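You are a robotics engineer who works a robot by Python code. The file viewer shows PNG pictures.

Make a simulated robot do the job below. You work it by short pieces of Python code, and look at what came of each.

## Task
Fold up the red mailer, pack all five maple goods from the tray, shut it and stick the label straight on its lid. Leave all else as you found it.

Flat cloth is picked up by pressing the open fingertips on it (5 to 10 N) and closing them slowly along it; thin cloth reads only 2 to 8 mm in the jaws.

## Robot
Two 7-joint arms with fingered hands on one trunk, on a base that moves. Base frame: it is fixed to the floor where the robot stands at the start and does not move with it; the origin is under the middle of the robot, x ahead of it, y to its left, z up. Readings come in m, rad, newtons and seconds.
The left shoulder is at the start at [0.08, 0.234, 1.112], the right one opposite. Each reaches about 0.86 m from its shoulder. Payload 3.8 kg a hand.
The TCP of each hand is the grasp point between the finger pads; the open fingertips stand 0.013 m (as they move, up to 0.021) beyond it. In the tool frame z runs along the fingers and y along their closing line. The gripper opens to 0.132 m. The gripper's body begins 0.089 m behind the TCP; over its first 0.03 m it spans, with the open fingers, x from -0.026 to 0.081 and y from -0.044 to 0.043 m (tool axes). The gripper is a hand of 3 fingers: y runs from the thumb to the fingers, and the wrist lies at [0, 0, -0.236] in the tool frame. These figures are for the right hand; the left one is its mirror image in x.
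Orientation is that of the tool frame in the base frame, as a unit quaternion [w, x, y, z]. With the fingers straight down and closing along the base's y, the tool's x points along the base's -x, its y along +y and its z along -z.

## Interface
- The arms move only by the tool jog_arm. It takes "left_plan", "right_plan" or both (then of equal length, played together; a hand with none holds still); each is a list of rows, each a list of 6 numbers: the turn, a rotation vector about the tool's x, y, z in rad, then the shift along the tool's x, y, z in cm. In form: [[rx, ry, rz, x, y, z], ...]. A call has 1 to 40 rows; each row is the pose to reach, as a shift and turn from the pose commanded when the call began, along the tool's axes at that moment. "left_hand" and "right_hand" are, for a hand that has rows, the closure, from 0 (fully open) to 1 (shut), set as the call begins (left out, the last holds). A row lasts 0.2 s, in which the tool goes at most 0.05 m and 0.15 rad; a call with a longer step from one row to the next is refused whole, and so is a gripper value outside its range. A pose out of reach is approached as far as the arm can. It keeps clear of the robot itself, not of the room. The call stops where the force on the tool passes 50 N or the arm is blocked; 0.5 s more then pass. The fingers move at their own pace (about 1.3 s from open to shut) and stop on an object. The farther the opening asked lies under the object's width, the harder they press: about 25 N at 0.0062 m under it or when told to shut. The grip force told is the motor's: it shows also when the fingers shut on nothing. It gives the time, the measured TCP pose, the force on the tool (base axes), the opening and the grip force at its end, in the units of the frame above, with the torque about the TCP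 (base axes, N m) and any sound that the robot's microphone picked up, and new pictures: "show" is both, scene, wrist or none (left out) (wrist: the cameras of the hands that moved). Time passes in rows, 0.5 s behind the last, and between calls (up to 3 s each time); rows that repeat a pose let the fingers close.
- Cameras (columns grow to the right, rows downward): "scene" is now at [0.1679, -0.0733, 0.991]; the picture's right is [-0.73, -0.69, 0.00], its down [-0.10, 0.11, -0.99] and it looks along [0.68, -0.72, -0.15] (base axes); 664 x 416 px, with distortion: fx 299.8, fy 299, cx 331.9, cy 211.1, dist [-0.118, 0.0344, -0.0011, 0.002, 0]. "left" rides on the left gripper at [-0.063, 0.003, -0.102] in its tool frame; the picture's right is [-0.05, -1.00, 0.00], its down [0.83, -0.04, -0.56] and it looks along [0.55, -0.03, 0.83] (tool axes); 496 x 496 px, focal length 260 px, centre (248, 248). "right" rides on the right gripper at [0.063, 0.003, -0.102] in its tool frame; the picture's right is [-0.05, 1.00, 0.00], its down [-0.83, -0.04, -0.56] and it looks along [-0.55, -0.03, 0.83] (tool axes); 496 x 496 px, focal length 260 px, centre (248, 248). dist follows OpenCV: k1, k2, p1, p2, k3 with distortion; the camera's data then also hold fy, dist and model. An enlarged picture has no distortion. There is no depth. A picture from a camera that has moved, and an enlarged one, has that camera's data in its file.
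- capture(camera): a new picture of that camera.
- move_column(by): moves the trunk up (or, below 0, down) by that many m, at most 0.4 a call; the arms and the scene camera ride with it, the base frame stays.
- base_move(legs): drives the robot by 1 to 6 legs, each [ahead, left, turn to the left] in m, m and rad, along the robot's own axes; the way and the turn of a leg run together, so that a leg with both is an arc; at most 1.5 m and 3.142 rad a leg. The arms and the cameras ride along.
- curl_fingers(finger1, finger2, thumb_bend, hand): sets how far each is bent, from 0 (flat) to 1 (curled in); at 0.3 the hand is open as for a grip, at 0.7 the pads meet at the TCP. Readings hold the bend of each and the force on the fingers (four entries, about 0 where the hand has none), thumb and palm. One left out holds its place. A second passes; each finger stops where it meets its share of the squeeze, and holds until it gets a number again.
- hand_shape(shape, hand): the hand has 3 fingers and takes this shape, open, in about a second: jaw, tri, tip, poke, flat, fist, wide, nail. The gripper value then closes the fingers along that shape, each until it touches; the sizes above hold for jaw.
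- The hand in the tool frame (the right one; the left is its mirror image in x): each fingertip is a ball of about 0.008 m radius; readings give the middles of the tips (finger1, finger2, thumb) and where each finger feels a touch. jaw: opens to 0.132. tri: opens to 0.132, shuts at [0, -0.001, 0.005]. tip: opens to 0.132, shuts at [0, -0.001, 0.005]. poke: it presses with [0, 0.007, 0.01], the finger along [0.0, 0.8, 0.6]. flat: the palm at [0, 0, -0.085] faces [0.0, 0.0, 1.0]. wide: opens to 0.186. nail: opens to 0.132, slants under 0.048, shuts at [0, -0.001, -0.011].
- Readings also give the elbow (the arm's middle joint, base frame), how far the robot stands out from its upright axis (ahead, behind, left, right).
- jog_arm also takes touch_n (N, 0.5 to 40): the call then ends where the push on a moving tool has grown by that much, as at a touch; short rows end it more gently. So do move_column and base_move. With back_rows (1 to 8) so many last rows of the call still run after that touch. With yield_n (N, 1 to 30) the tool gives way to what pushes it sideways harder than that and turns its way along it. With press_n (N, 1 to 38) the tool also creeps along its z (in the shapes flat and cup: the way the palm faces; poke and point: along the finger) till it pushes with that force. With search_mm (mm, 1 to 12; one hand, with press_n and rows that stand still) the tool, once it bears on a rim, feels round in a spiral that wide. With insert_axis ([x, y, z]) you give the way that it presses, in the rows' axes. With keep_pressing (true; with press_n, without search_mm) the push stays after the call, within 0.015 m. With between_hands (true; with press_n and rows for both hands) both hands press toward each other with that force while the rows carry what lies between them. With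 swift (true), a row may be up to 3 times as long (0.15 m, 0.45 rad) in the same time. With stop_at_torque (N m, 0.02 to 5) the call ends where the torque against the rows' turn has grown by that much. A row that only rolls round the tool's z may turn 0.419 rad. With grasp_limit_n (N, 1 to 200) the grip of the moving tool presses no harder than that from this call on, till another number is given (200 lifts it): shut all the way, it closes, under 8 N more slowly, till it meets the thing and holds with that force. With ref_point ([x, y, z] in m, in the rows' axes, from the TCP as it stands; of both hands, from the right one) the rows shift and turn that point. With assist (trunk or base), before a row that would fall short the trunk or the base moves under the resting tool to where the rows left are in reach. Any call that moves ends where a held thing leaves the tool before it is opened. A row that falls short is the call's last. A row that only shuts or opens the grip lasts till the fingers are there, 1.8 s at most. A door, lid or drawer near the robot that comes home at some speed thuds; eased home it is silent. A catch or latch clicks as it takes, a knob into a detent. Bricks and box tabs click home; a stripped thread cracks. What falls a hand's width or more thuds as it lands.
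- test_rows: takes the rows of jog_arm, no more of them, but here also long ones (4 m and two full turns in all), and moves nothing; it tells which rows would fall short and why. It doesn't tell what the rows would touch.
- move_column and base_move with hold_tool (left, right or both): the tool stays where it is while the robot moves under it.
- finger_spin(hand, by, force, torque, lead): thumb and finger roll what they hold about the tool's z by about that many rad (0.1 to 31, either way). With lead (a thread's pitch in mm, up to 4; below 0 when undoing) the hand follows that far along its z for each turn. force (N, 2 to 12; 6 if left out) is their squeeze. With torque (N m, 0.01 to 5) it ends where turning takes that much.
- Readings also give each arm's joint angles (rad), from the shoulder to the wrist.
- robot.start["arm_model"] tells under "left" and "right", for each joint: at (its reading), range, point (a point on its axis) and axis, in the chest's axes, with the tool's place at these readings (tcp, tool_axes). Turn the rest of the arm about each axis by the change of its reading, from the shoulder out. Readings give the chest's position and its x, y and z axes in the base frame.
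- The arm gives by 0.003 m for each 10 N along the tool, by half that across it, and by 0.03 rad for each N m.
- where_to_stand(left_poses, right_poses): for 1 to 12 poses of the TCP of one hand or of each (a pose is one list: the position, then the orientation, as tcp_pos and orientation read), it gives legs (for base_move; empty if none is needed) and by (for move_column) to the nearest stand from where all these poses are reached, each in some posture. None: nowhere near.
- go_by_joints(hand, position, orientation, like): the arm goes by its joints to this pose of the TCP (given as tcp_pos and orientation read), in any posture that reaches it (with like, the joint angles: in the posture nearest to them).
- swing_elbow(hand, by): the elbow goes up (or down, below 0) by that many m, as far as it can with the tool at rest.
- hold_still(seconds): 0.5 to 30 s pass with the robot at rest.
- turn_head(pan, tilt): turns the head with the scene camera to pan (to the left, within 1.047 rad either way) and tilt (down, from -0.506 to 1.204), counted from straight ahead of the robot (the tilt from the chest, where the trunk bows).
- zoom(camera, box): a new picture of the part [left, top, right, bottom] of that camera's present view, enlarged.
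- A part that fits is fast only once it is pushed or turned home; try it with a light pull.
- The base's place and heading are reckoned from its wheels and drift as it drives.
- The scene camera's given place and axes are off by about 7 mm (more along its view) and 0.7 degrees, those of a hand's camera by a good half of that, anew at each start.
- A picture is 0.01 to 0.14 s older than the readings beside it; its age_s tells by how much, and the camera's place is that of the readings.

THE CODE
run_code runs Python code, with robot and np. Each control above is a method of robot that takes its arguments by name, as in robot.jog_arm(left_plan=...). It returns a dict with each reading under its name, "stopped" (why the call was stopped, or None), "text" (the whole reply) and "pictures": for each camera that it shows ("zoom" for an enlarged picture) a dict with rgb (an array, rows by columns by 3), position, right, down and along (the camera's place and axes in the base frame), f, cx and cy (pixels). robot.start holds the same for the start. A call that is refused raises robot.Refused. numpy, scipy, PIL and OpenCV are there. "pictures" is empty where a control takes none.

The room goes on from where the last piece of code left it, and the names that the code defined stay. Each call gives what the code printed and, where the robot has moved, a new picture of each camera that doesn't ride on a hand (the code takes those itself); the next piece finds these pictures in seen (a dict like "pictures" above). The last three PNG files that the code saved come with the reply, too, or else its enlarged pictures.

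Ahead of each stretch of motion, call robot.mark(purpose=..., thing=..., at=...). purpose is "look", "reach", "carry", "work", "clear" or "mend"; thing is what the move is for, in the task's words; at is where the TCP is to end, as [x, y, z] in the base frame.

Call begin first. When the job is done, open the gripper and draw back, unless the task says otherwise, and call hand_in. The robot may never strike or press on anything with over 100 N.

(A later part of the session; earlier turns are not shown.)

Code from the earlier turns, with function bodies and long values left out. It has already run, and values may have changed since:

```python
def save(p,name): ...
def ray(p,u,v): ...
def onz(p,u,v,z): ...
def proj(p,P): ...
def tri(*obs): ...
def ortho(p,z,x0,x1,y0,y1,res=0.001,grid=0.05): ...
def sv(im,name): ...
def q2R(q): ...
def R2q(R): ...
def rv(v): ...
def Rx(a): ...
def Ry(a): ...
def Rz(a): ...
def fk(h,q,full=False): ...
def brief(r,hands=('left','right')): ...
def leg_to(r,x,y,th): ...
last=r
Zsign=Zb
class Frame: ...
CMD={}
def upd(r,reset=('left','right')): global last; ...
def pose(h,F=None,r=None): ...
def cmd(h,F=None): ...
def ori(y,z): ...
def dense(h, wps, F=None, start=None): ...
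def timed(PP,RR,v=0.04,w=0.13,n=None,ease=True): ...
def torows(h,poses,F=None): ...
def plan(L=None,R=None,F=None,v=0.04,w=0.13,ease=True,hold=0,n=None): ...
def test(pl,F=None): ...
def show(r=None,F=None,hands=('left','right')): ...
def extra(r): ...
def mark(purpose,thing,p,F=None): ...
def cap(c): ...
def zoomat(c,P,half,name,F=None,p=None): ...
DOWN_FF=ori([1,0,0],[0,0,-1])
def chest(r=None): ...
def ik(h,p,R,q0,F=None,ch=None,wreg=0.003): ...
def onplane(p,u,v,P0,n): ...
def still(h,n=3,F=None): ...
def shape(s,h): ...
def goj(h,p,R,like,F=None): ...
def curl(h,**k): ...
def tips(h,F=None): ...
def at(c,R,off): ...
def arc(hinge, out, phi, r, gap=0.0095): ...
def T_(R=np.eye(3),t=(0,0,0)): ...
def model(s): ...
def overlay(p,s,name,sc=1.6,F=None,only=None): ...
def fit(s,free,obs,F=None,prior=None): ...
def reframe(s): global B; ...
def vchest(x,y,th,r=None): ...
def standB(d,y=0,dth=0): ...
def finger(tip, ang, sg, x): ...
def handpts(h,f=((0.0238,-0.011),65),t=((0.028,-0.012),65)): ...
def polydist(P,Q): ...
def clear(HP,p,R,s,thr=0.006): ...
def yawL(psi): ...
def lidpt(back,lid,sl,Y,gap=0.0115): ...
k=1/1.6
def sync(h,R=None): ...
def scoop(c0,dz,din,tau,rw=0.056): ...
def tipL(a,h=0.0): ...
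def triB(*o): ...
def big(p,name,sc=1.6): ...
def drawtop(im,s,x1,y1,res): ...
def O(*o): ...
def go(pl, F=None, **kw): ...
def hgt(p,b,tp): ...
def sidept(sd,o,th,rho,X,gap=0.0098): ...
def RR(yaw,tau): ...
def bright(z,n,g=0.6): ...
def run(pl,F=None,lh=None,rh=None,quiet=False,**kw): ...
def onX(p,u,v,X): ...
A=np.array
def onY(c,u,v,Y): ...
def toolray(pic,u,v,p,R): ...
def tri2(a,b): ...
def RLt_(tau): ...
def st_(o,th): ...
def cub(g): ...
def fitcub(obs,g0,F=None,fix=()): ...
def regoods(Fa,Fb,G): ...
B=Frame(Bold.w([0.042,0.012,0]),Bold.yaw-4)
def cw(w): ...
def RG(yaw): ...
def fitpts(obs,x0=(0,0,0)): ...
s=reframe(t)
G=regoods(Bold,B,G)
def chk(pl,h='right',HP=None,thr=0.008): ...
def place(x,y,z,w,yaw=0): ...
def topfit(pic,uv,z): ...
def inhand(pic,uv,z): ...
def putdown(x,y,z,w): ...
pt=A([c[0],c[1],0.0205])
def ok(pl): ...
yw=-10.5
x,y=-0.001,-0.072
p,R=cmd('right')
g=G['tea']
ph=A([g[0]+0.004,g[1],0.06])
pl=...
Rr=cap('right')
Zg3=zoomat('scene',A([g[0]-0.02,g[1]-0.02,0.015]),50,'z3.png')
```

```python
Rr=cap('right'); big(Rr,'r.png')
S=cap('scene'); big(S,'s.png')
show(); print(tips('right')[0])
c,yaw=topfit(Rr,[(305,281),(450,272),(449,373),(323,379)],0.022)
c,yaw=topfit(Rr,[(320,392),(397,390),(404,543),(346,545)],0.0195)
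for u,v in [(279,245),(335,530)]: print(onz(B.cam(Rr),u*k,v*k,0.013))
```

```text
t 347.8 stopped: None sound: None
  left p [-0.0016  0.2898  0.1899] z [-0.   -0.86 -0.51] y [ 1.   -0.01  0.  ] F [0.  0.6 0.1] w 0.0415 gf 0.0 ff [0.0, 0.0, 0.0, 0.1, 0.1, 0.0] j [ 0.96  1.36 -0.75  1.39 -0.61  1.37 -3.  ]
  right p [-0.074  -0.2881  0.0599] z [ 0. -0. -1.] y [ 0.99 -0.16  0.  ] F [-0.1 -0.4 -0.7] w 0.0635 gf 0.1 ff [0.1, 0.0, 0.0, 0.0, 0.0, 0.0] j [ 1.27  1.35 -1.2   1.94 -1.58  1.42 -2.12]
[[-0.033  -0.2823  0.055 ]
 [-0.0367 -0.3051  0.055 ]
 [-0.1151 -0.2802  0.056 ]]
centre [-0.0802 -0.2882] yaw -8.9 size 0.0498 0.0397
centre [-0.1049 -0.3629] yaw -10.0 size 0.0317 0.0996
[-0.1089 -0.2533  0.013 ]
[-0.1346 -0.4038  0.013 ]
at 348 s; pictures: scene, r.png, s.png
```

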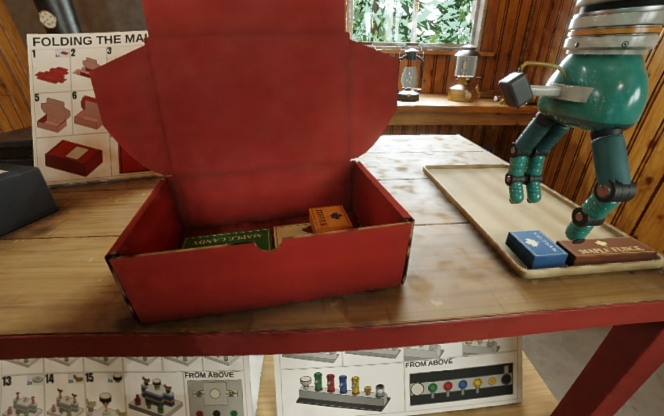

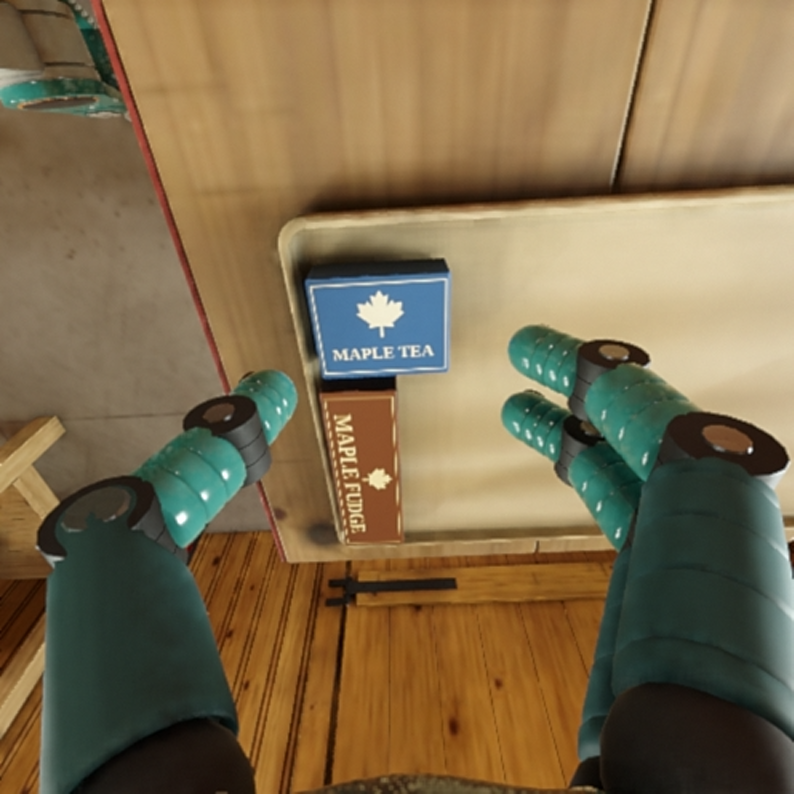

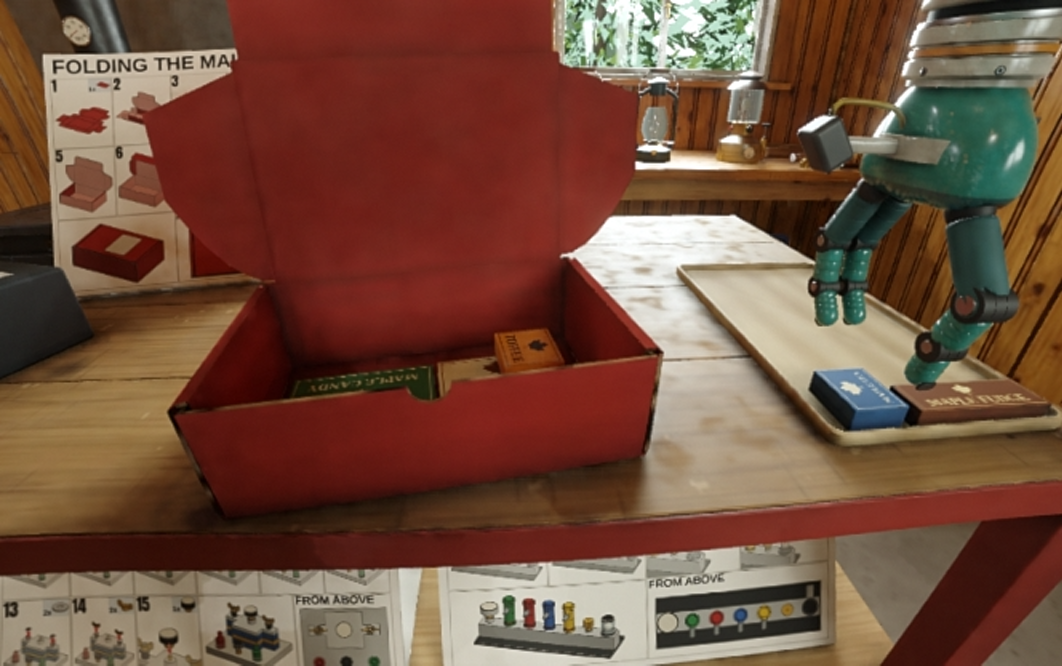

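```python
def UV(u,v,z,yaw=-9.3): 
    p=Rz(yaw)@A([u,v,0]); return A([p[0],p[1],z])
Rt=RG(-9.1); v=-0.2972
mark('reach','maple tea',UV(-0.009,v,0.0205))
pl=ok(plan(R=[(UV(-0.030,v,0.045),Rt),(UV(-0.030,v,0.028),Rt),(UV(-0.014,v,0.0275),Rt),(UV(-0.009,v,0.0205),Rt)],v=0.006))
r=go(pl,touch_n=4)
Rr=cap('right'); big(Rr,'r.png')
```

```text
11 rows: every row is in reach
right fingertips at the last pose, as now bent (base frame): [[0.555, -0.892, 0.877], [0.553, -0.916, 0.877], [0.473, -0.897, 0.878]]
t 350.7 stopped: None sound: None
  right p [-0.0564 -0.2932  0.0205] z [ 0. -0. -1.] y [ 0.99 -0.16  0.  ] F [0.2 0.4 0.6] w 0.0634 gf 0.0 ff [0.0, 0.1, 0.1, 0.0, 0.0, 0.0] j [ 1.24  1.29 -1.25  1.85 -1.63  1.35 -2.16]
   > right joints allow a turn about the tool's z of: [5.061, -0.698]
at 351 s; pictures: scene, r.png
```

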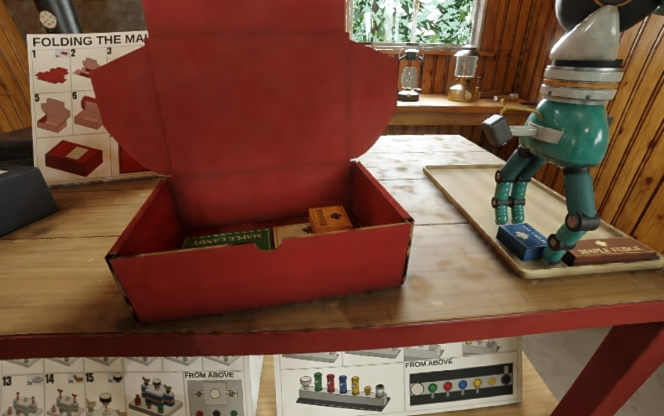

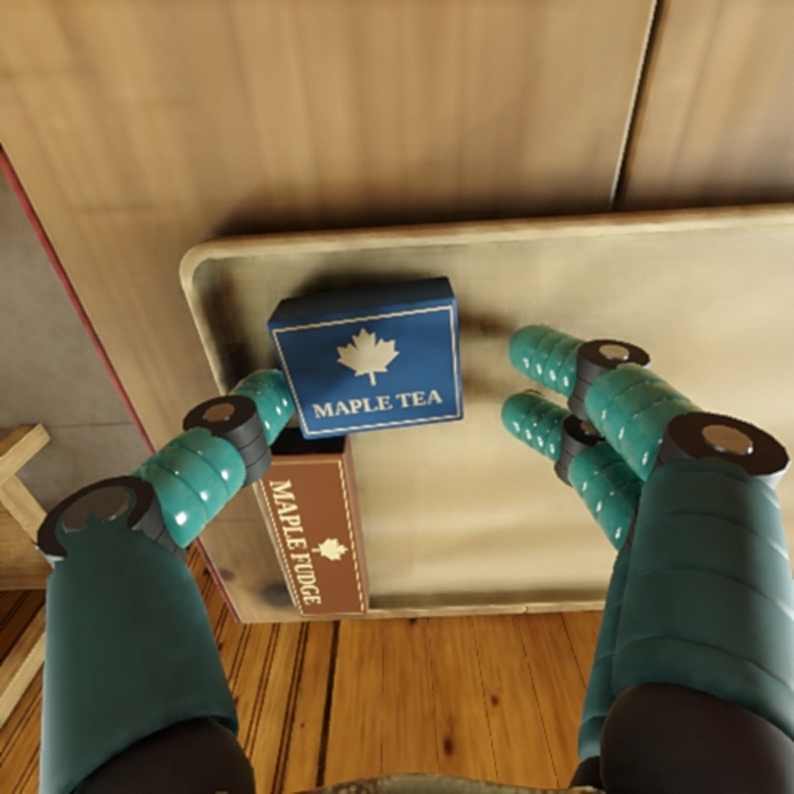

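```python
p,R=cmd('right')
r=go(plan(R=[(p,R)],hold=3),rh=1.0,grasp_limit_n=10)
if 0.04<r['right_grip_width']<0.055:
    mark('carry','maple tea',A([-0.003,-0.029,0.09]))
    pl=ok(plan(R=[(p+[0,0,0.04],R),(A([-0.03,-0.21,0.12]),RG(-5)),(A([-0.008,-0.11,0.122]),RG(0)),(A([-0.003,-0.028,0.09]),RG(0))]))
    r=go(pl)
Rr=cap('right'); big(Rr,'r.png')
```

```text
t 352.6 stopped: None sound: None
  right p [-0.0565 -0.2932  0.0204] z [ 0. -0. -1.] y [ 0.99 -0.16  0.  ] F [ 0.6 -0.3  0.4] w 0.0428 gf 10.6 ff [7.5, 2.5, 0.0, 0.0, 8.4, 0.0] j [ 1.24  1.29 -1.25  1.85 -1.63  1.35 -2.16]
   > right_touch: [[0.0106, 0.0265, 0.0051], [-0.0052, 0.0249, 0.0042], [0.0014, -0.0223, 0.0033]]
   > right joints allow a turn about the tool's z of: [5.061, -0.698]
10 rows: every row is in reach
right fingertips at the last pose, as now bent (base frame): [[0.579, -0.619, 0.946], [0.575, -0.643, 0.947], [0.519, -0.635, 0.947]]
t 355.0 stopped: None sound: None
  right p [-0.0029 -0.0271  0.0896] z [ 0.  0. -1.] y [ 1. -0.  0.] F [ 1.   0.  -0.3] w 0.0425 gf 10.0 ff [7.3, 2.3, 0.1, 0.0, 8.2, 0.0] j [ 1.59  0.61 -1.26  1.47 -1.58  1.56 -1.98]
   > right_touch: [[0.0106, 0.0262, 0.0045], [-0.0055, 0.0253, 0.0042], [0.0013, -0.0224, 0.0035]]
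   > right joints allow a turn about the tool's z of: [4.887, -0.873]
at 355 s; pictures: scene, r.png
```

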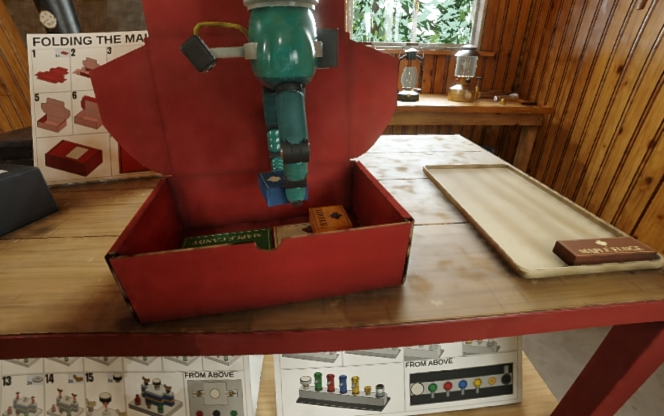

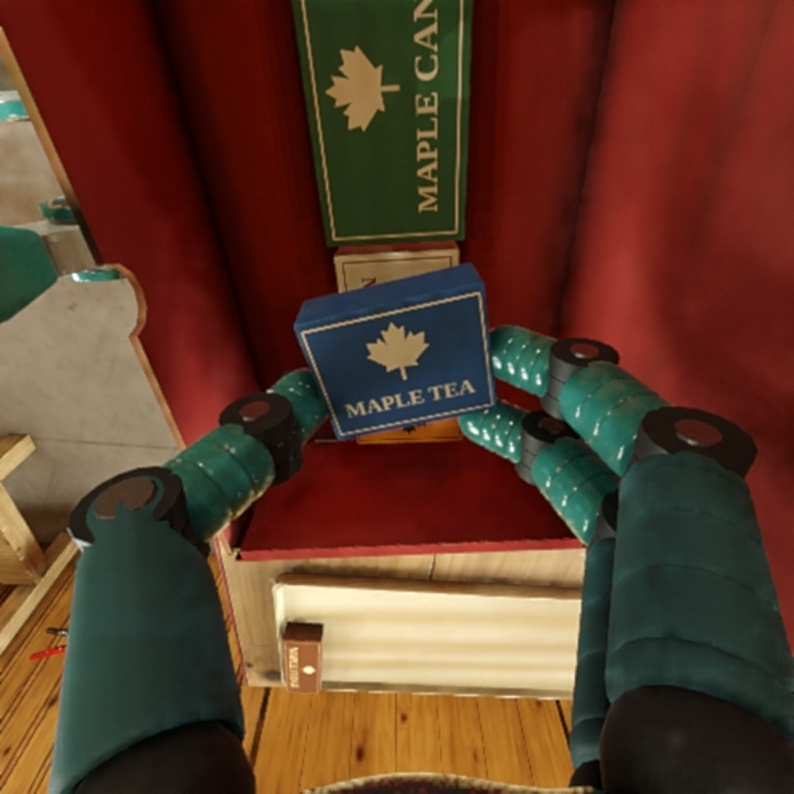

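```python
off=inhand(Rr,[(297,333),(484,283),(496,403),(339,439)],0.0912)
for u,v in [(335,256),(458,248)]: print('sugar edge',onz(B.cam(Rr),u*k,v*k,0.0227))
for u,v in [(326,246),(464,238)]: print('candy edge',onz(B.cam(Rr),u*k,v*k,0.021))
for u,v in [(357,444),(460,440)]: print('toffee far edge',onz(B.cam(Rr),u*k,v*k,0.04))
```

```text
centre [ 0.     -0.0218] yaw 11.3 size 0.0493 0.0368
offset [0.0029 0.0053 0.    ] dyaw 11.5
sugar edge [-0.0254 -0.0077  0.0227]
sugar edge [ 0.0234 -0.0073  0.0227]
candy edge [-0.0287 -0.004   0.021 ]
candy edge [ 0.0259 -0.004   0.021 ]
toffee far edge [-0.0242 -0.0907  0.04  ]
toffee far edge [ 0.0245 -0.0909  0.04  ]
at 355 s; pictures: none, as the robot has not moved
```

```python
Rt=RG(-6); tgt=A([-0.003,-0.0275,0.039])
mark('carry','maple tea',tgt)
r=go(ok(plan(R=[(tgt+[0,0,0.007],Rt)],v=0.02)))
r=go(plan(R=[(tgt+[0,0,-0.004],Rt)],v=0.003,ease=False),touch_n=3)
Rr=cap('right'); big(Rr,'r.png')
```

```text
4 rows: every row is in reach
right fingertips at the last pose, as now bent (base frame): [[0.58, -0.622, 0.902], [0.573, -0.646, 0.902], [0.519, -0.632, 0.903]]
t 356.4 stopped: None sound: None
  right p [-0.0029 -0.0282  0.0464] z [ 0.  0. -1.] y [ 0.99 -0.1   0.  ] F [0.  0.4 0.2] w 0.0422 gf 10.3 ff [7.5, 1.9, 0.1, 0.0, 8.1, 0.0] j [ 1.53  0.59 -1.3   1.46 -1.64  1.5  -1.88]
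   > right_touch: [[0.0105, 0.0264, 0.0055], [-0.0052, 0.0238, 0.0044], [0.0014, -0.023, 0.0036]]
   > right joints allow a turn about the tool's z of: [4.887, -1.047]
t 357.9 stopped: stopped in row 4 (right hand): the force on the tool changed by as much as was asked; the commanded pose now lies on the row's line, as far along as the tool got sound: None
  right p [-0.0035 -0.0268  0.0378] z [ 0.  0. -1.] y [ 0.99 -0.1   0.  ] F [ 0.5 -0.5  1.4] w 0.042 gf 10.1 ff [8.5, 2.1, 0.0, 0.1, 8.8, 0.0] j [ 1.52  0.58 -1.31  1.46 -1.66  1.48 -1.88]
   > right_touch: [[0.0113, 0.0257, 0.0049], [-0.0065, 0.0232, 0.0035], [0.0014, -0.0229, 0.0043]]
   > right joints allow a turn about the tool's z of: [4.887, -1.047]
   > stopped in row 4 (right hand): the force on the tool changed by as much as was asked; the commanded pose now lies on the row's line, as far along as the tool got
sync right [-0.0001 -0.0012  0.0008]
at 358 s; pictures: scene, r.png
```

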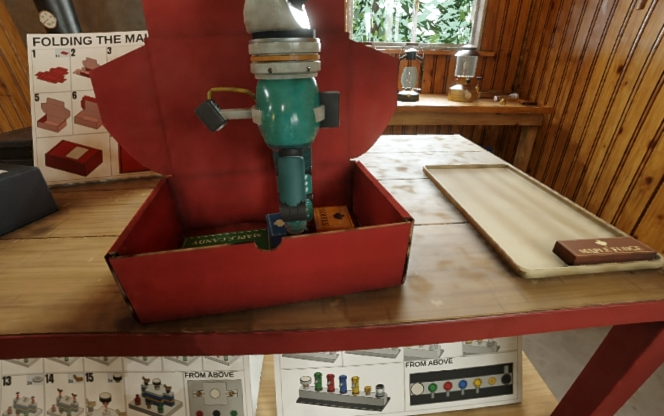

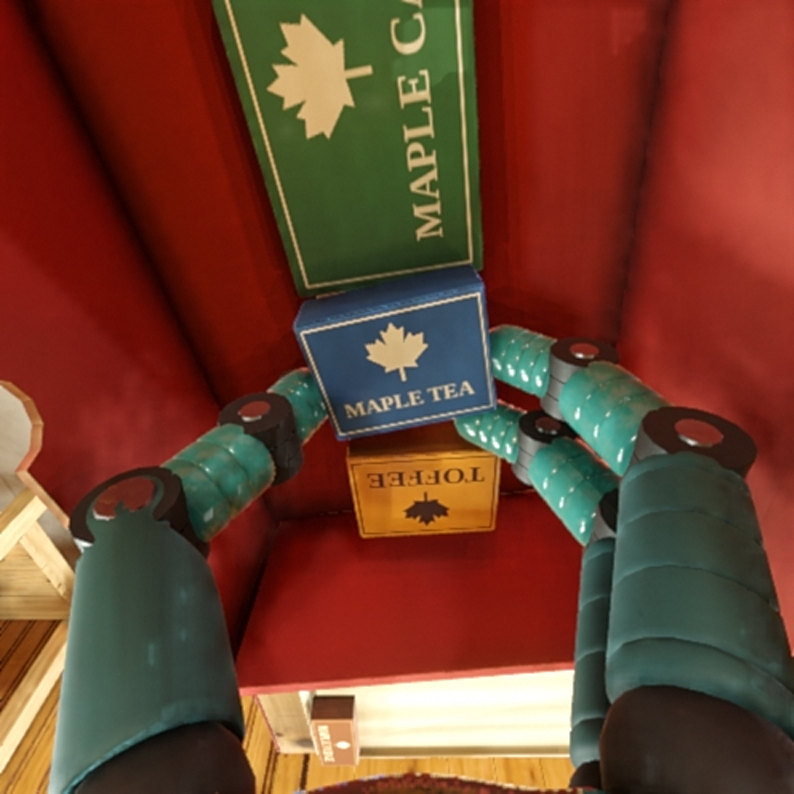

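```python
p,R=cmd('right')
mark('clear','maple tea',p+[0,0,0.07])
r=go(plan(R=[(p+[0,0,0.0005],R)]),rh=cw(0.058),grasp_limit_n=200)
Rt=RG(-9.8); v=-0.375
mark('reach','maple fudge',UV(-0.039,v,0.055))
pl=ok(plan(R=[(p+[0,0,0.045],R),(A([-0.01,-0.08,0.118]),R),(A([-0.05,-0.24,0.115]),Rt),(UV(-0.039,v,0.075),Rt),(UV(-0.039,v,0.055),Rt)]))
r=go(pl)
Rr=cap('right'); big(Rr,'r.png')
```

```text
t 359.3 stopped: None sound: None
  right p [-0.0034 -0.0268  0.0379] z [ 0.  0. -1.] y [ 0.99 -0.1   0.  ] F [-0.1  0.1 -0.2] w 0.0573 gf 0.0 ff [0.1, 0.0, 0.0, 0.0, 0.0, 0.1] j [ 1.52  0.58 -1.31  1.46 -1.65  1.48 -1.88]
   > right joints allow a turn about the tool's z of: [4.887, -1.047]
13 rows: every row is in reach
right fingertips at the last pose, as now bent (base frame): [[0.514, -0.967, 0.913], [0.512, -0.991, 0.913], [0.439, -0.972, 0.914]]
t 362.4 stopped: None sound: None
  right p [-0.1016 -0.3644  0.0554] z [-0.01 -0.01 -1.  ] y [ 0.99 -0.17 -0.  ] F [-0.3  0.1  0. ] w 0.0573 gf 0.0 ff [0.1, 0.1, 0.0, 0.0, 0.1, 0.0] j [ 1.18  1.55 -1.21  1.96 -1.53  1.33 -2.31]
   > right joints allow a turn about the tool's z of: [5.236, -0.698]
at 362 s; pictures: scene, r.png
```

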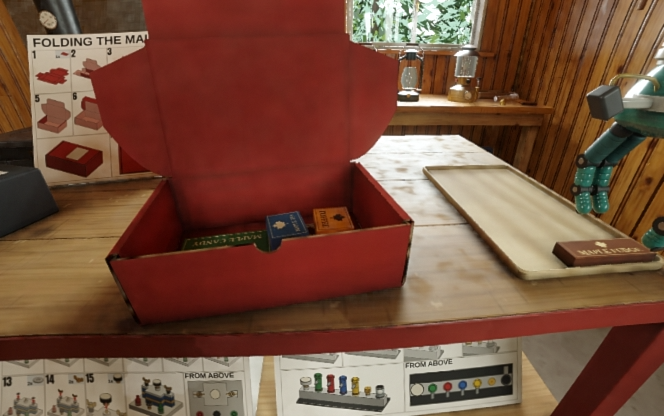

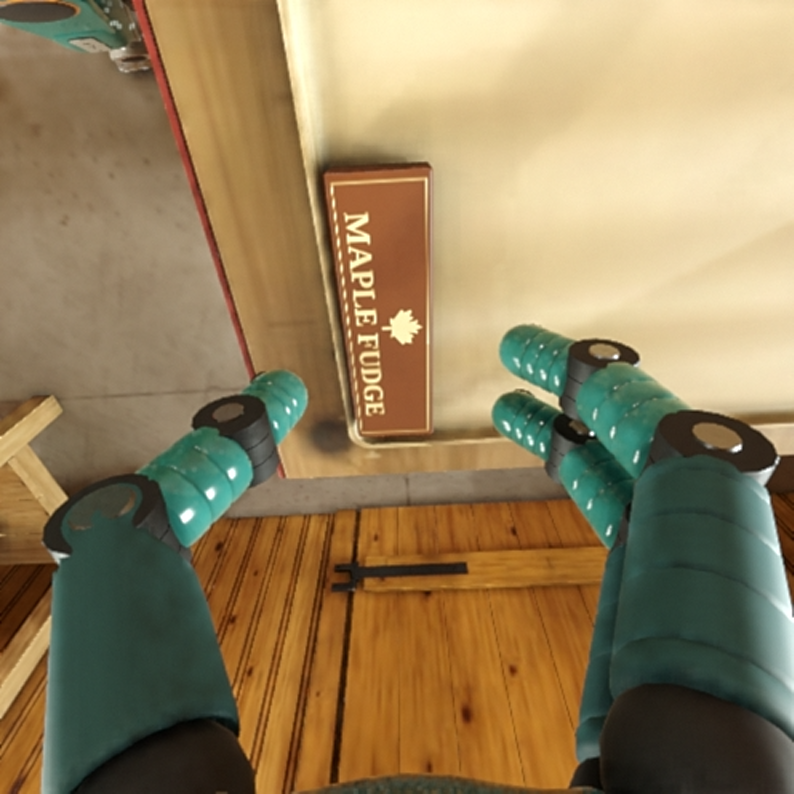

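```python
c,yaw=topfit(Rr,[(323,172),(433,168),(434,434),(358,436)],0.0195)
print(Rz(9.3)@A([*c,0]))
for u,v_ in [(290,100),(347,430),(400,446)]: print(Rz(9.3)@onz(B.cam(Rr),u*k,v_*k,0.013))
print((Rz(9.3)@tips('right')[0].T).T)
```

```text
centre [-0.104  -0.3627] yaw -10.1 size 0.0324 0.1001
[-0.044  -0.3747  0.    ]
[-0.0672 -0.3063  0.013 ]
[-0.0664 -0.4259  0.013 ]
[-0.0434 -0.4366  0.013 ]
[[-0.0031 -0.3637  0.052 ]
 [-0.003  -0.3878  0.052 ]
 [-0.0783 -0.3753  0.053 ]]
at 362 s; pictures: scene
```

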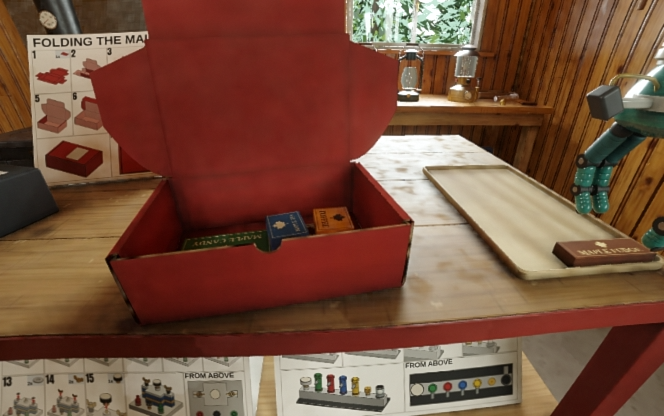

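```python
Rt=RG(-10); v=-0.3745
mark('reach','maple fudge',UV(-0.018,v,0.020))
pl=ok(plan(R=[(UV(-0.038,v,0.04),Rt),(UV(-0.038,v,0.0255),Rt),(UV(-0.026,v,0.025),Rt),(UV(-0.018,v,0.020),Rt)],v=0.006))
r=go(pl,rh=cw(0.048),touch_n=4)
Rr=cap('right'); big(Rr,'r.png')
```

```text
10 rows: every row is in reach
right fingertips at the last pose, as now bent (base frame): [[0.535, -0.969, 0.878], [0.533, -0.993, 0.878], [0.459, -0.973, 0.879]]
t 364.9 stopped: None sound: None
  right p [-0.0803 -0.366   0.0235] z [-0.01 -0.   -1.  ] y [ 0.98 -0.18 -0.01] F [0.5 0.4 1. ] w 0.0473 gf 0.0 ff [0.0, 0.1, 0.1, 0.0, 0.1, 0.0] j [ 1.15  1.46 -1.23  1.85 -1.58  1.3  -2.33]
   > right joints allow a turn about the tool's z of: [5.236, -0.698]
at 365 s; pictures: scene, r.png
```

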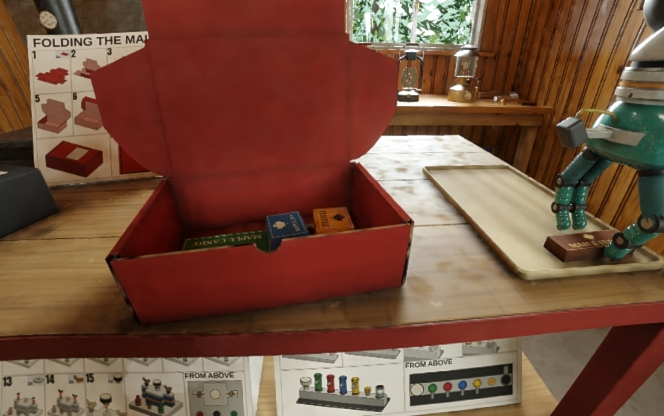

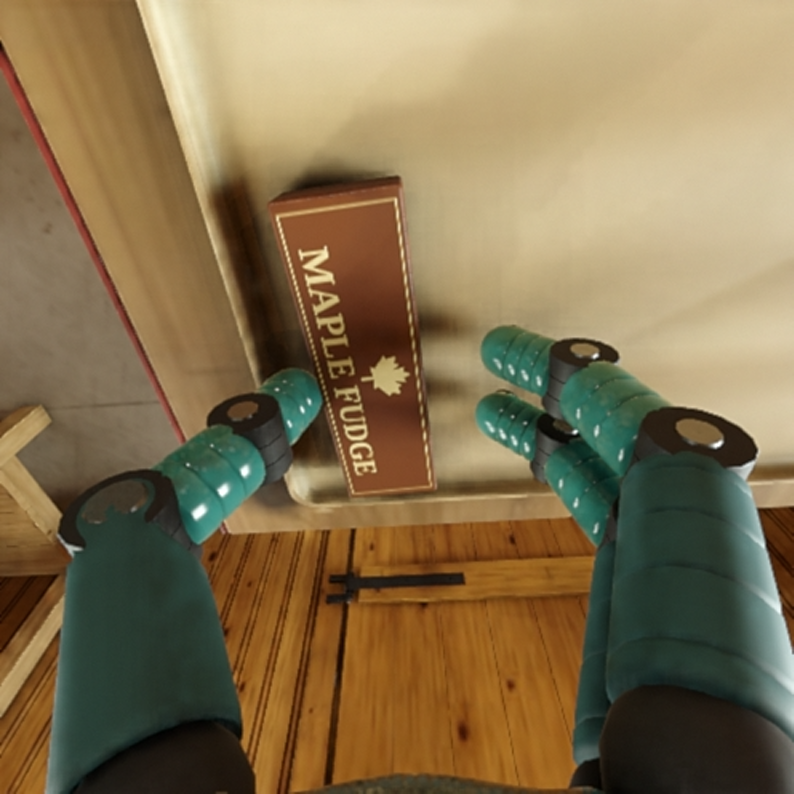

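```python
r=go(plan(R=[(UV(-0.016,v,0.0198),Rt)],hold=3),rh=1.0,grasp_limit_n=10)
Rr=cap('right'); big(Rr,'r.png')
```

```text
t 366.4 stopped: None sound: None
  right p [-0.0775 -0.3671  0.0216] z [-0.01 -0.01 -1.  ] y [ 0.98 -0.18 -0.  ] F [ 0.6 -0.2  1. ] w 0.0298 gf 10.3 ff [2.3, 2.4, 0.0, 0.0, 4.8, 0.0] j [ 1.15  1.45 -1.23  1.84 -1.58  1.3  -2.33]
   > right_touch: [[0.0113, 0.0129, 0.0053], [-0.0122, 0.0157, 0.0045], [0.0009, -0.0183, 0.0044]]
   > right joints allow a turn about the tool's z of: [5.236, -0.524]
at 366 s; pictures: scene, r.png
```

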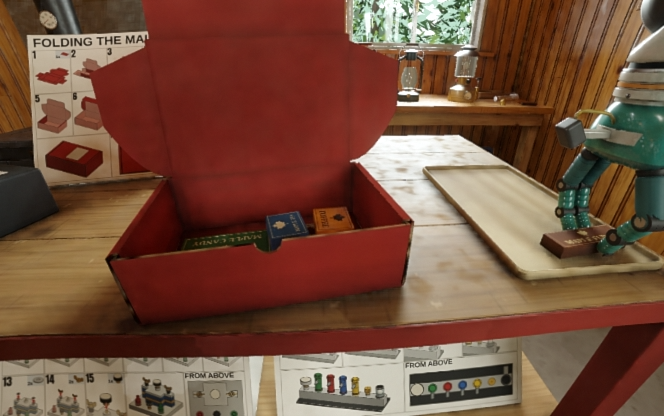

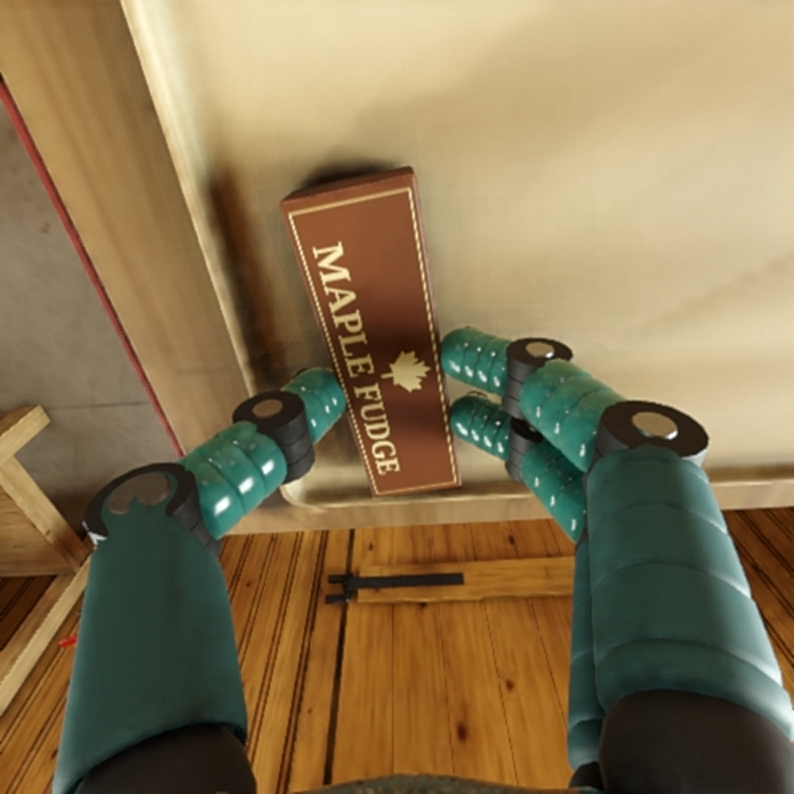

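```python
p,R=cmd('right')
mark('carry','maple fudge',A([-0.003,0.05,0.09]))
pl=ok(plan(R=[(p+[0,0,0.04],R),(A([-0.04,-0.25,0.12]),RG(-8)),(A([-0.008,-0.10,0.122]),RG(-5)),(A([-0.003,0.0,0.112]),RG(-5)),(A([-0.003,0.05,0.09]),RG(-5))],v=0.035))
r=run(pl)
Rr=cap('right'); big(Rr,'r.png')
```

```text
16 rows: every row is in reach
right fingertips at the last pose, as now bent (base frame): [[0.562, -0.544, 0.946], [0.566, -0.568, 0.946], [0.518, -0.556, 0.947]]
t 370.2 stopped: None sound: None
  right p [-0.0025  0.0491  0.0883] z [ 0.  0. -1.] y [ 1.   -0.09 -0.  ] F [ 0.2 -0.6 -1.4] w 0.0296 gf 10.3 ff [3.9, 5.0, 0.1, 0.0, 8.9, 0.1] j [ 1.64  0.39 -1.26  1.28 -1.61  1.57 -1.86]
   > right_touch: [[0.0107, 0.0125, 0.0047], [-0.0116, 0.0158, 0.006], [0.0009, -0.0187, 0.0037]]
   > right joints allow a turn about the tool's z of: [4.887, -1.047]
at 370 s; pictures: scene, r.png
```

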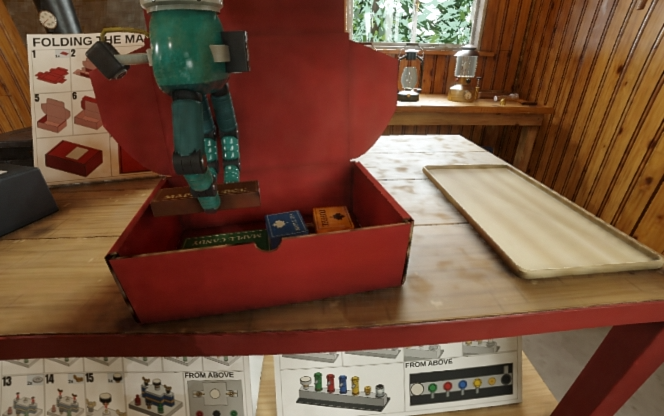

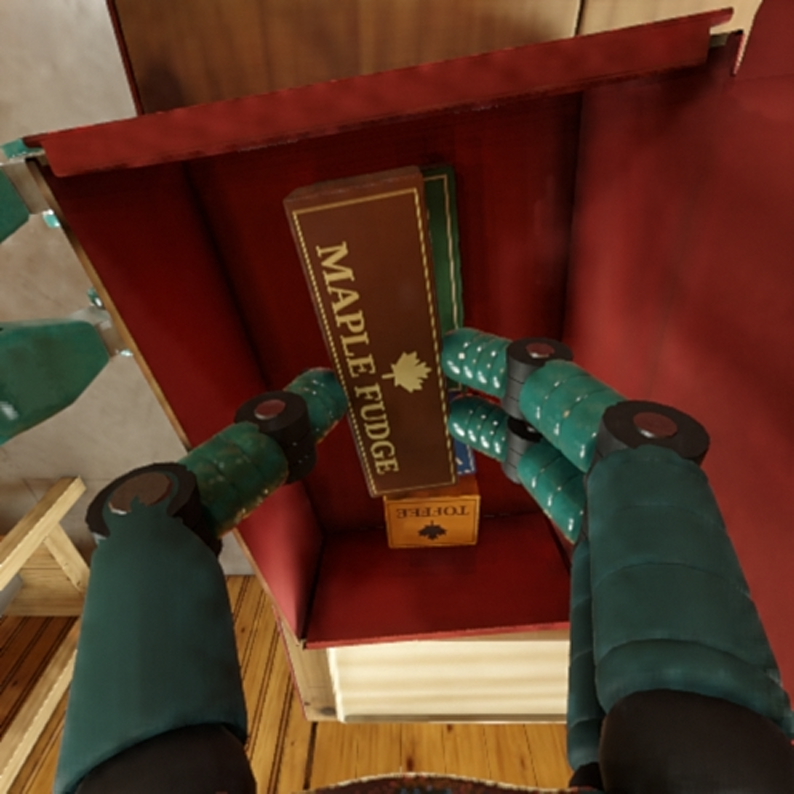

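```python
off=inhand(Rr,[(286,201),(423,176),(458,484),(374,496)],0.0863)
```

```text
centre [-0.0031  0.0498] yaw 1.4 size 0.0316 0.0997
offset [-0.0007  0.0006  0.    ] dyaw 6.9
at 370 s; pictures: none, as the robot has not moved
```

```python
Rt=RG(-6); tgt=A([-0.002,0.0525,0.0375])
mark('carry','maple fudge',tgt)
r=go(ok(plan(R=[(tgt+[0,0,0.008],Rt)],v=0.02)))
r=go(plan(R=[(tgt+[0,0,-0.005],Rt)],v=0.003,ease=False),touch_n=3)
Rr=cap('right'); big(Rr,'r.png')
```

```text
4 rows: every row is in reach
right fingertips at the last pose, as now bent (base frame): [[0.563, -0.542, 0.902], [0.565, -0.566, 0.902], [0.52, -0.553, 0.903]]
t 371.5 stopped: None sound: None
  right p [-0.001   0.0512  0.0453] z [-0.   -0.01 -1.  ] y [ 0.99 -0.1  -0.  ] F [-0.4  0.  -0.3] w 0.0296 gf 9.6 ff [3.8, 5.0, 0.0, 0.0, 9.0, 0.0] j [ 1.59  0.35 -1.3   1.24 -1.65  1.51 -1.86]
   > right_touch: [[0.0102, 0.0134, 0.0055], [-0.0122, 0.0159, 0.005], [0.0002, -0.0175, 0.004]]
   > right joints allow a turn about the tool's z of: [4.887, -1.047]
t 373.2 stopped: stopped in row 5 (right hand): the force on the tool changed by as much as was asked; the commanded pose now lies on the row's line, as far along as the tool got sound: None
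  right p [-0.0019  0.0518  0.0375] z [-0.   -0.01 -1.  ] y [ 0.99 -0.1  -0.  ] F [0.1 0.2 0.7] w 0.0295 gf 9.6 ff [3.9, 5.3, 0.1, 0.0, 9.5, 0.0] j [ 1.58  0.35 -1.31  1.23 -1.66  1.5  -1.86]
   > right_touch: [[0.0113, 0.0129, 0.005], [-0.0121, 0.0164, 0.005], [0.0015, -0.018, 0.0046]]
   > right joints allow a turn about the tool's z of: [4.887, -1.047]
   > stopped in row 5 (right hand): the force on the tool changed by as much as was asked; the commanded pose now lies on the row's line, as far along as the tool got
sync right [ 0.0009 -0.0002 -0.0006]
at 373 s; pictures: scene, r.png
```

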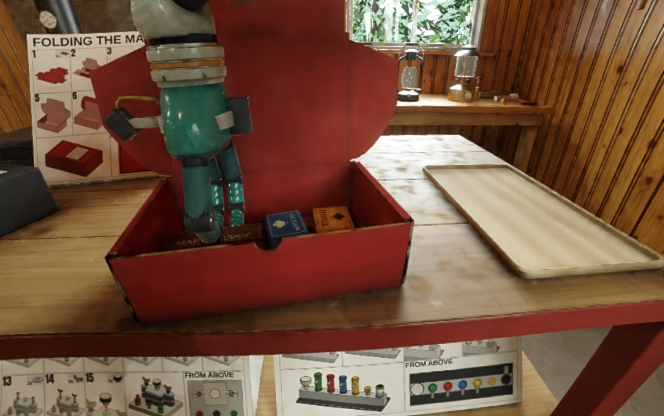

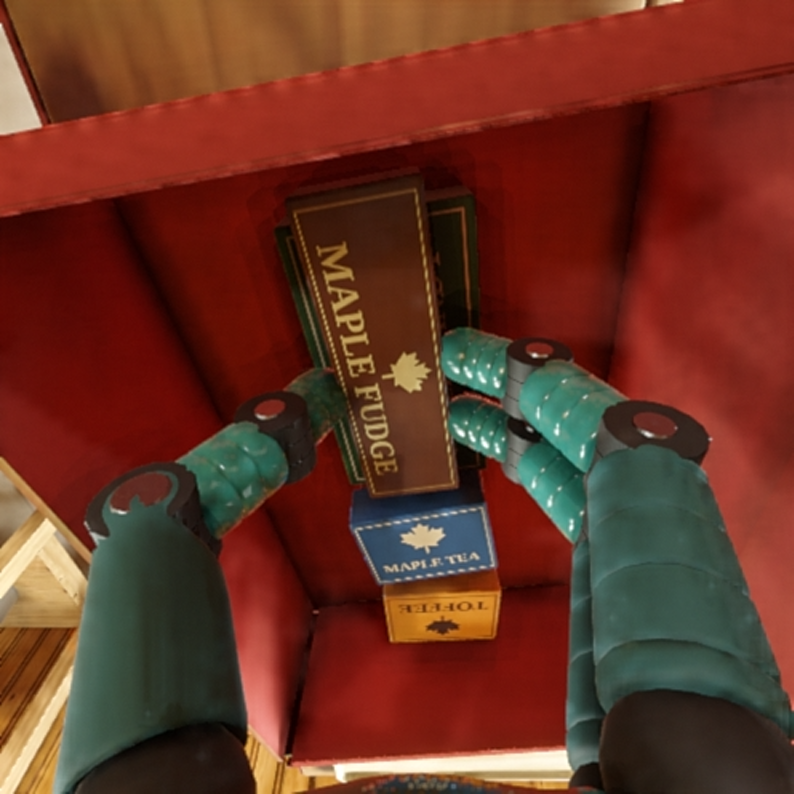

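```python
print(s); print(robot.start['arm_model']['right'])
sv(Zsign['rgb'] if isinstance(Zsign,dict) else Zsign,'sign.png')
```

```text
{'front': 89, 'x': 0, 'y': 0, 'z': 0, 'yaw': 0, 'pitch': 0, 'roll': 0, 'back': 89.5, 'lid': 0, 'wR': -6, 'oR': 90, 'eBR': 90, 'oL': 90, 'aL': 88, 'eFL': 90, 'eFR': 90, 'eBL': 90, 'wL': -9, 'aR': 90, 'bR': 90, 'bL': 92}
{'at': [0.12182, 1.7921, 0.60982, 1.89264, -1.28002, 1.78861, 2.05565], 'range': [[-1.15192, 2.96706], [-0.40143, 2.56563], [-2.56563, 2.56563], [0.03491, 2.51327], [-2.86234, 2.86234], [-2.00713, 2.00713], [-3.00197, 3.00197]], 'point': [[0.02, -0.1739, 0.0], [0.0225, -0.2429, 0.0001], [0.0234, -0.3372, 0.0214], [0.0476, -0.5528, 0.0903], [0.1218, -0.5355, 0.1546], [0.2641, -0.4435, 0.2653], [0.2863, -0.4435, 0.215]], 'axis': [[0.0, -0.9553, 0.2955], [-0.9926, -0.0359, -0.1161], [0.0096, -0.9755, 0.22], [-0.6677, 0.1575, 0.7275], [0.7031, 0.4545, 0.5469], [-0.4257, 0.8851, -0.1882], [0.4042, -0.0001, -0.9147]], 'slides': [False, False, False, False, False, False, False], 'tcp': [0.3596, -0.4435, 0.0491], 'tool_axes': [[-0.9147, 0.0007, -0.4042], [0.0007, 1.0, 0.0001], [0.4042, -0.0001, -0.9147]]}
at 373 s; pictures: sign.png
```

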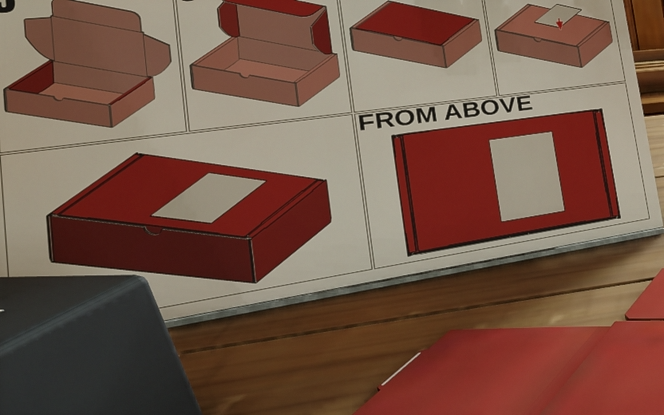

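```python
overlay(S,s,'o.png',only=['lid','wL','wR','tuck','front','aL','aR'])
HX,HZ=0.0796,0.0755   # lid hinge
def lidT(beta):  # rotation of lid about hinge, beta = forward tilt from vertical
    return Ry(-beta)
def tuckP(beta,th,r,Y):
    c=A([HX,Y,HZ])+Ry(-beta)@A([0,0,0.156]); return c+Ry(-beta-th)@A([0,0,r])
def wingP(sy,beta,phi,sl,r):
    q=A([-r*np.sin(np.radians(phi)),sy*(0.1115+r*np.cos(np.radians(phi))),sl]); return A([HX,0,HZ])+Ry(-beta)@q
print(DOWN_FF, (Ry(-90)@DOWN_FF).round(2))
def sim(h,poses,q0,ch):
    q=A(q0); out=[]
    for p,R in poses:
        for _ in range(2): q,ep,er,el=ik(h,p,R,q,ch=ch)
        out.append((q.round(2),ep,er,el.round(2)))
    return out
for d in (0.48,0.58,0.66):
    ch=vchest(*standB(d,0.0))
    ps=[(tuckP(0,th,0.045,-0.03),Ry(-a)@DOWN_FF) for th,a in ((0,25),(25,50),(55,75),(85,90),(108,100))]
    print(d)
    for o in sim('right',ps,last['right_joint angles'],ch): print('  ',*o)
```

```text
[[-0.  1.  0.]
 [ 1.  0.  0.]
 [ 0.  0. -1.]] [[ 0.  0.  1.]
 [ 1.  0.  0.]
 [ 0.  1. -0.]]
0.48
   [ 2.06  0.71 -1.48  1.44 -1.54  1.39 -1.97] 0.0 0.0 [-0.17 -0.29  0.48]
   [ 2.11  0.8  -1.62  1.93 -2.05  1.3  -1.43] 0.0 0.0 [-0.18 -0.31  0.49]
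   [ 2.27  0.62 -2.03  2.17 -2.56  1.47 -0.79] 0.0 0.0 [-0.19 -0.25  0.52]
   [ 2.38  0.25 -2.36  2.14 -2.62  1.66 -0.31] 0.0 0.0 [-0.2  -0.13  0.52]
   [ 2.33  0.03 -2.5   2.04 -2.57  1.8  -0.11] 0.0 0.0 [-0.21 -0.08  0.47]
0.58
   [ 2.    0.45 -1.43  0.8  -1.56  1.39 -2.37] 0.0 0.0 [-0.25 -0.21  0.44]
   [ 2.01  0.7  -1.6   1.52 -2.04  1.15 -1.71] 0.0 0.0 [-0.26 -0.29  0.46]
   [ 2.15  0.63 -2.01  1.82 -2.63  1.23 -0.97] 0.0 0.0 [-0.27 -0.26  0.49]
   [ 2.23  0.37 -2.34  1.82 -2.78  1.43 -0.51] 0.0 0.0 [-0.27 -0.18  0.48]
   [ 2.16  0.19 -2.49  1.72 -2.81  1.59 -0.34] 0.0 0.0 [-0.27 -0.14  0.45]
0.66
   [ 1.99  0.19 -1.52  0.19 -1.44  1.24 -2.72] 0.0197 0.111 [-0.34 -0.14  0.41]
   [ 1.98  0.04 -1.54  0.03 -1.61  1.09 -2.64] 0.0284 0.149 [-0.35 -0.09  0.39]
   [ 1.88 -0.15 -1.86  0.03 -2.03  0.94 -1.98] 0.0719 0.34 [-0.37 -0.06  0.33]
   [ 1.6  -0.25 -2.31  0.03 -2.59  0.97 -1.11] 0.0729 0.352 [-0.38 -0.06  0.24]
   [ 1.46 -0.22 -2.52  0.03 -2.84  1.04 -0.72] 0.0571 0.288 [-0.39 -0.09  0.2 ]
at 373 s; pictures: o.png
```

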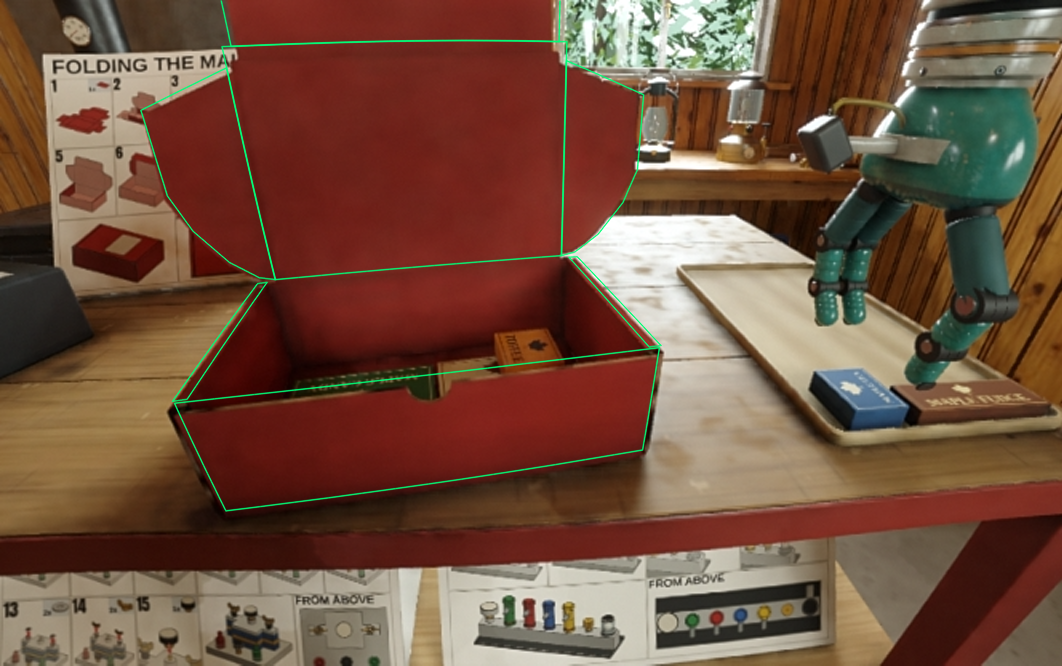

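```python
Lp=cap('left'); overlay(Lp,s,'l.png',only=['lid','wL','wR','tuck','front','aL','aR'])
Z1=zoomat('scene',A([0.08,-0.12,0.21]),60,'z1.png')
for u,v in [(559,52),(559,66),(638,93),(240,55),(233,74),(146,112)]:
    o,d=ray(B.cam(S),u*k,v*k); t=(0.078-o[0])/d[0]; print((u,v),(o+t*d).round(4))
```

```text
(559, 52) [ 0.078  -0.1057  0.2243]
(559, 66) [ 0.078  -0.1059  0.2154]
(638, 93) [ 0.078  -0.1668  0.1982]
(240, 55) [0.078  0.1006 0.2258]
(233, 74) [0.078  0.1072 0.2152]
(146, 112) [0.078  0.1656 0.196 ]
at 373 s; pictures: l.png, z1.png
```

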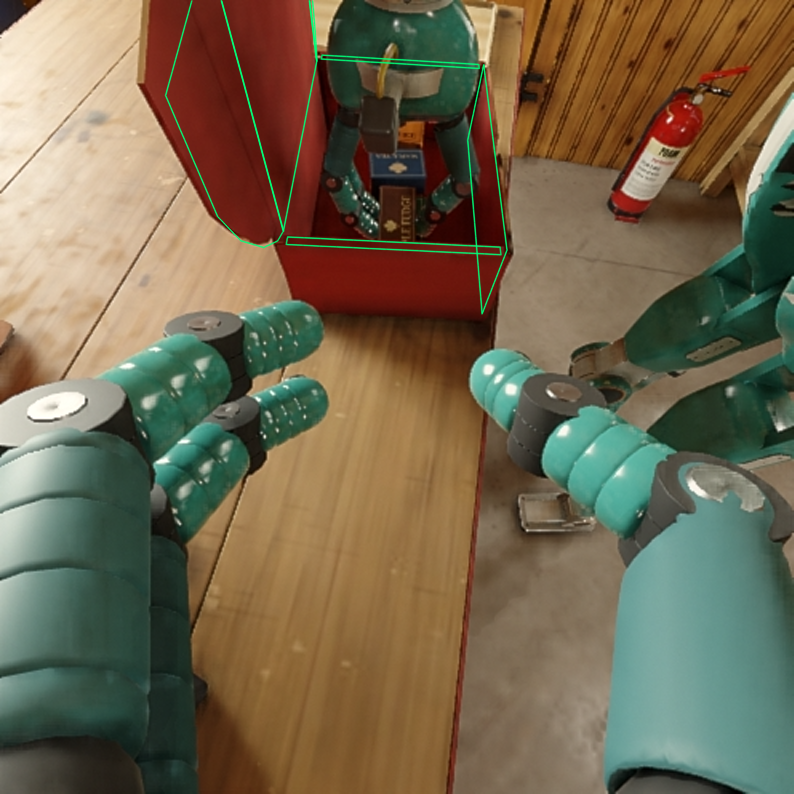

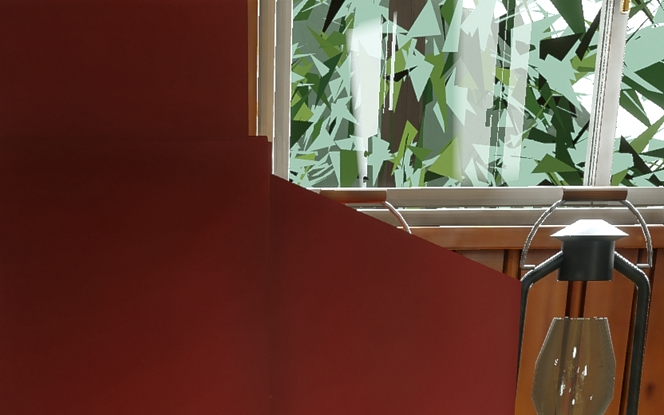

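```python
obs=[(S,'wR',5,638*k,93*k),(S,'wR',6,559*k,66*k),(S,'wL',5,146*k,112*k),(S,'wL',6,233*k,74*k),(Lp,'wL',4,142*k,85*k),(Lp,'wL',0,279*k,238*k),(S,'lid',0,275*k,281*k),(S,'lid',1,562*k,256*k)]
t=fit(s,['lid','wL','wR','x'],obs)
overlay(Lp,t,'l.png',only=['lid','wL','wR','tuck','front','aL','aR'])
overlay(S,t,'o.png',only=['lid','wL','wR','tuck','front','aL','aR'])
```

```text
{'lid': 17.8, 'wL': -48.4, 'wR': -28.2, 'x': 0.0059} res mm [ 2.9 15.  20.5 14.7 32.5  6.   3.9  3.8]
at 373 s; pictures: l.png, o.png
```

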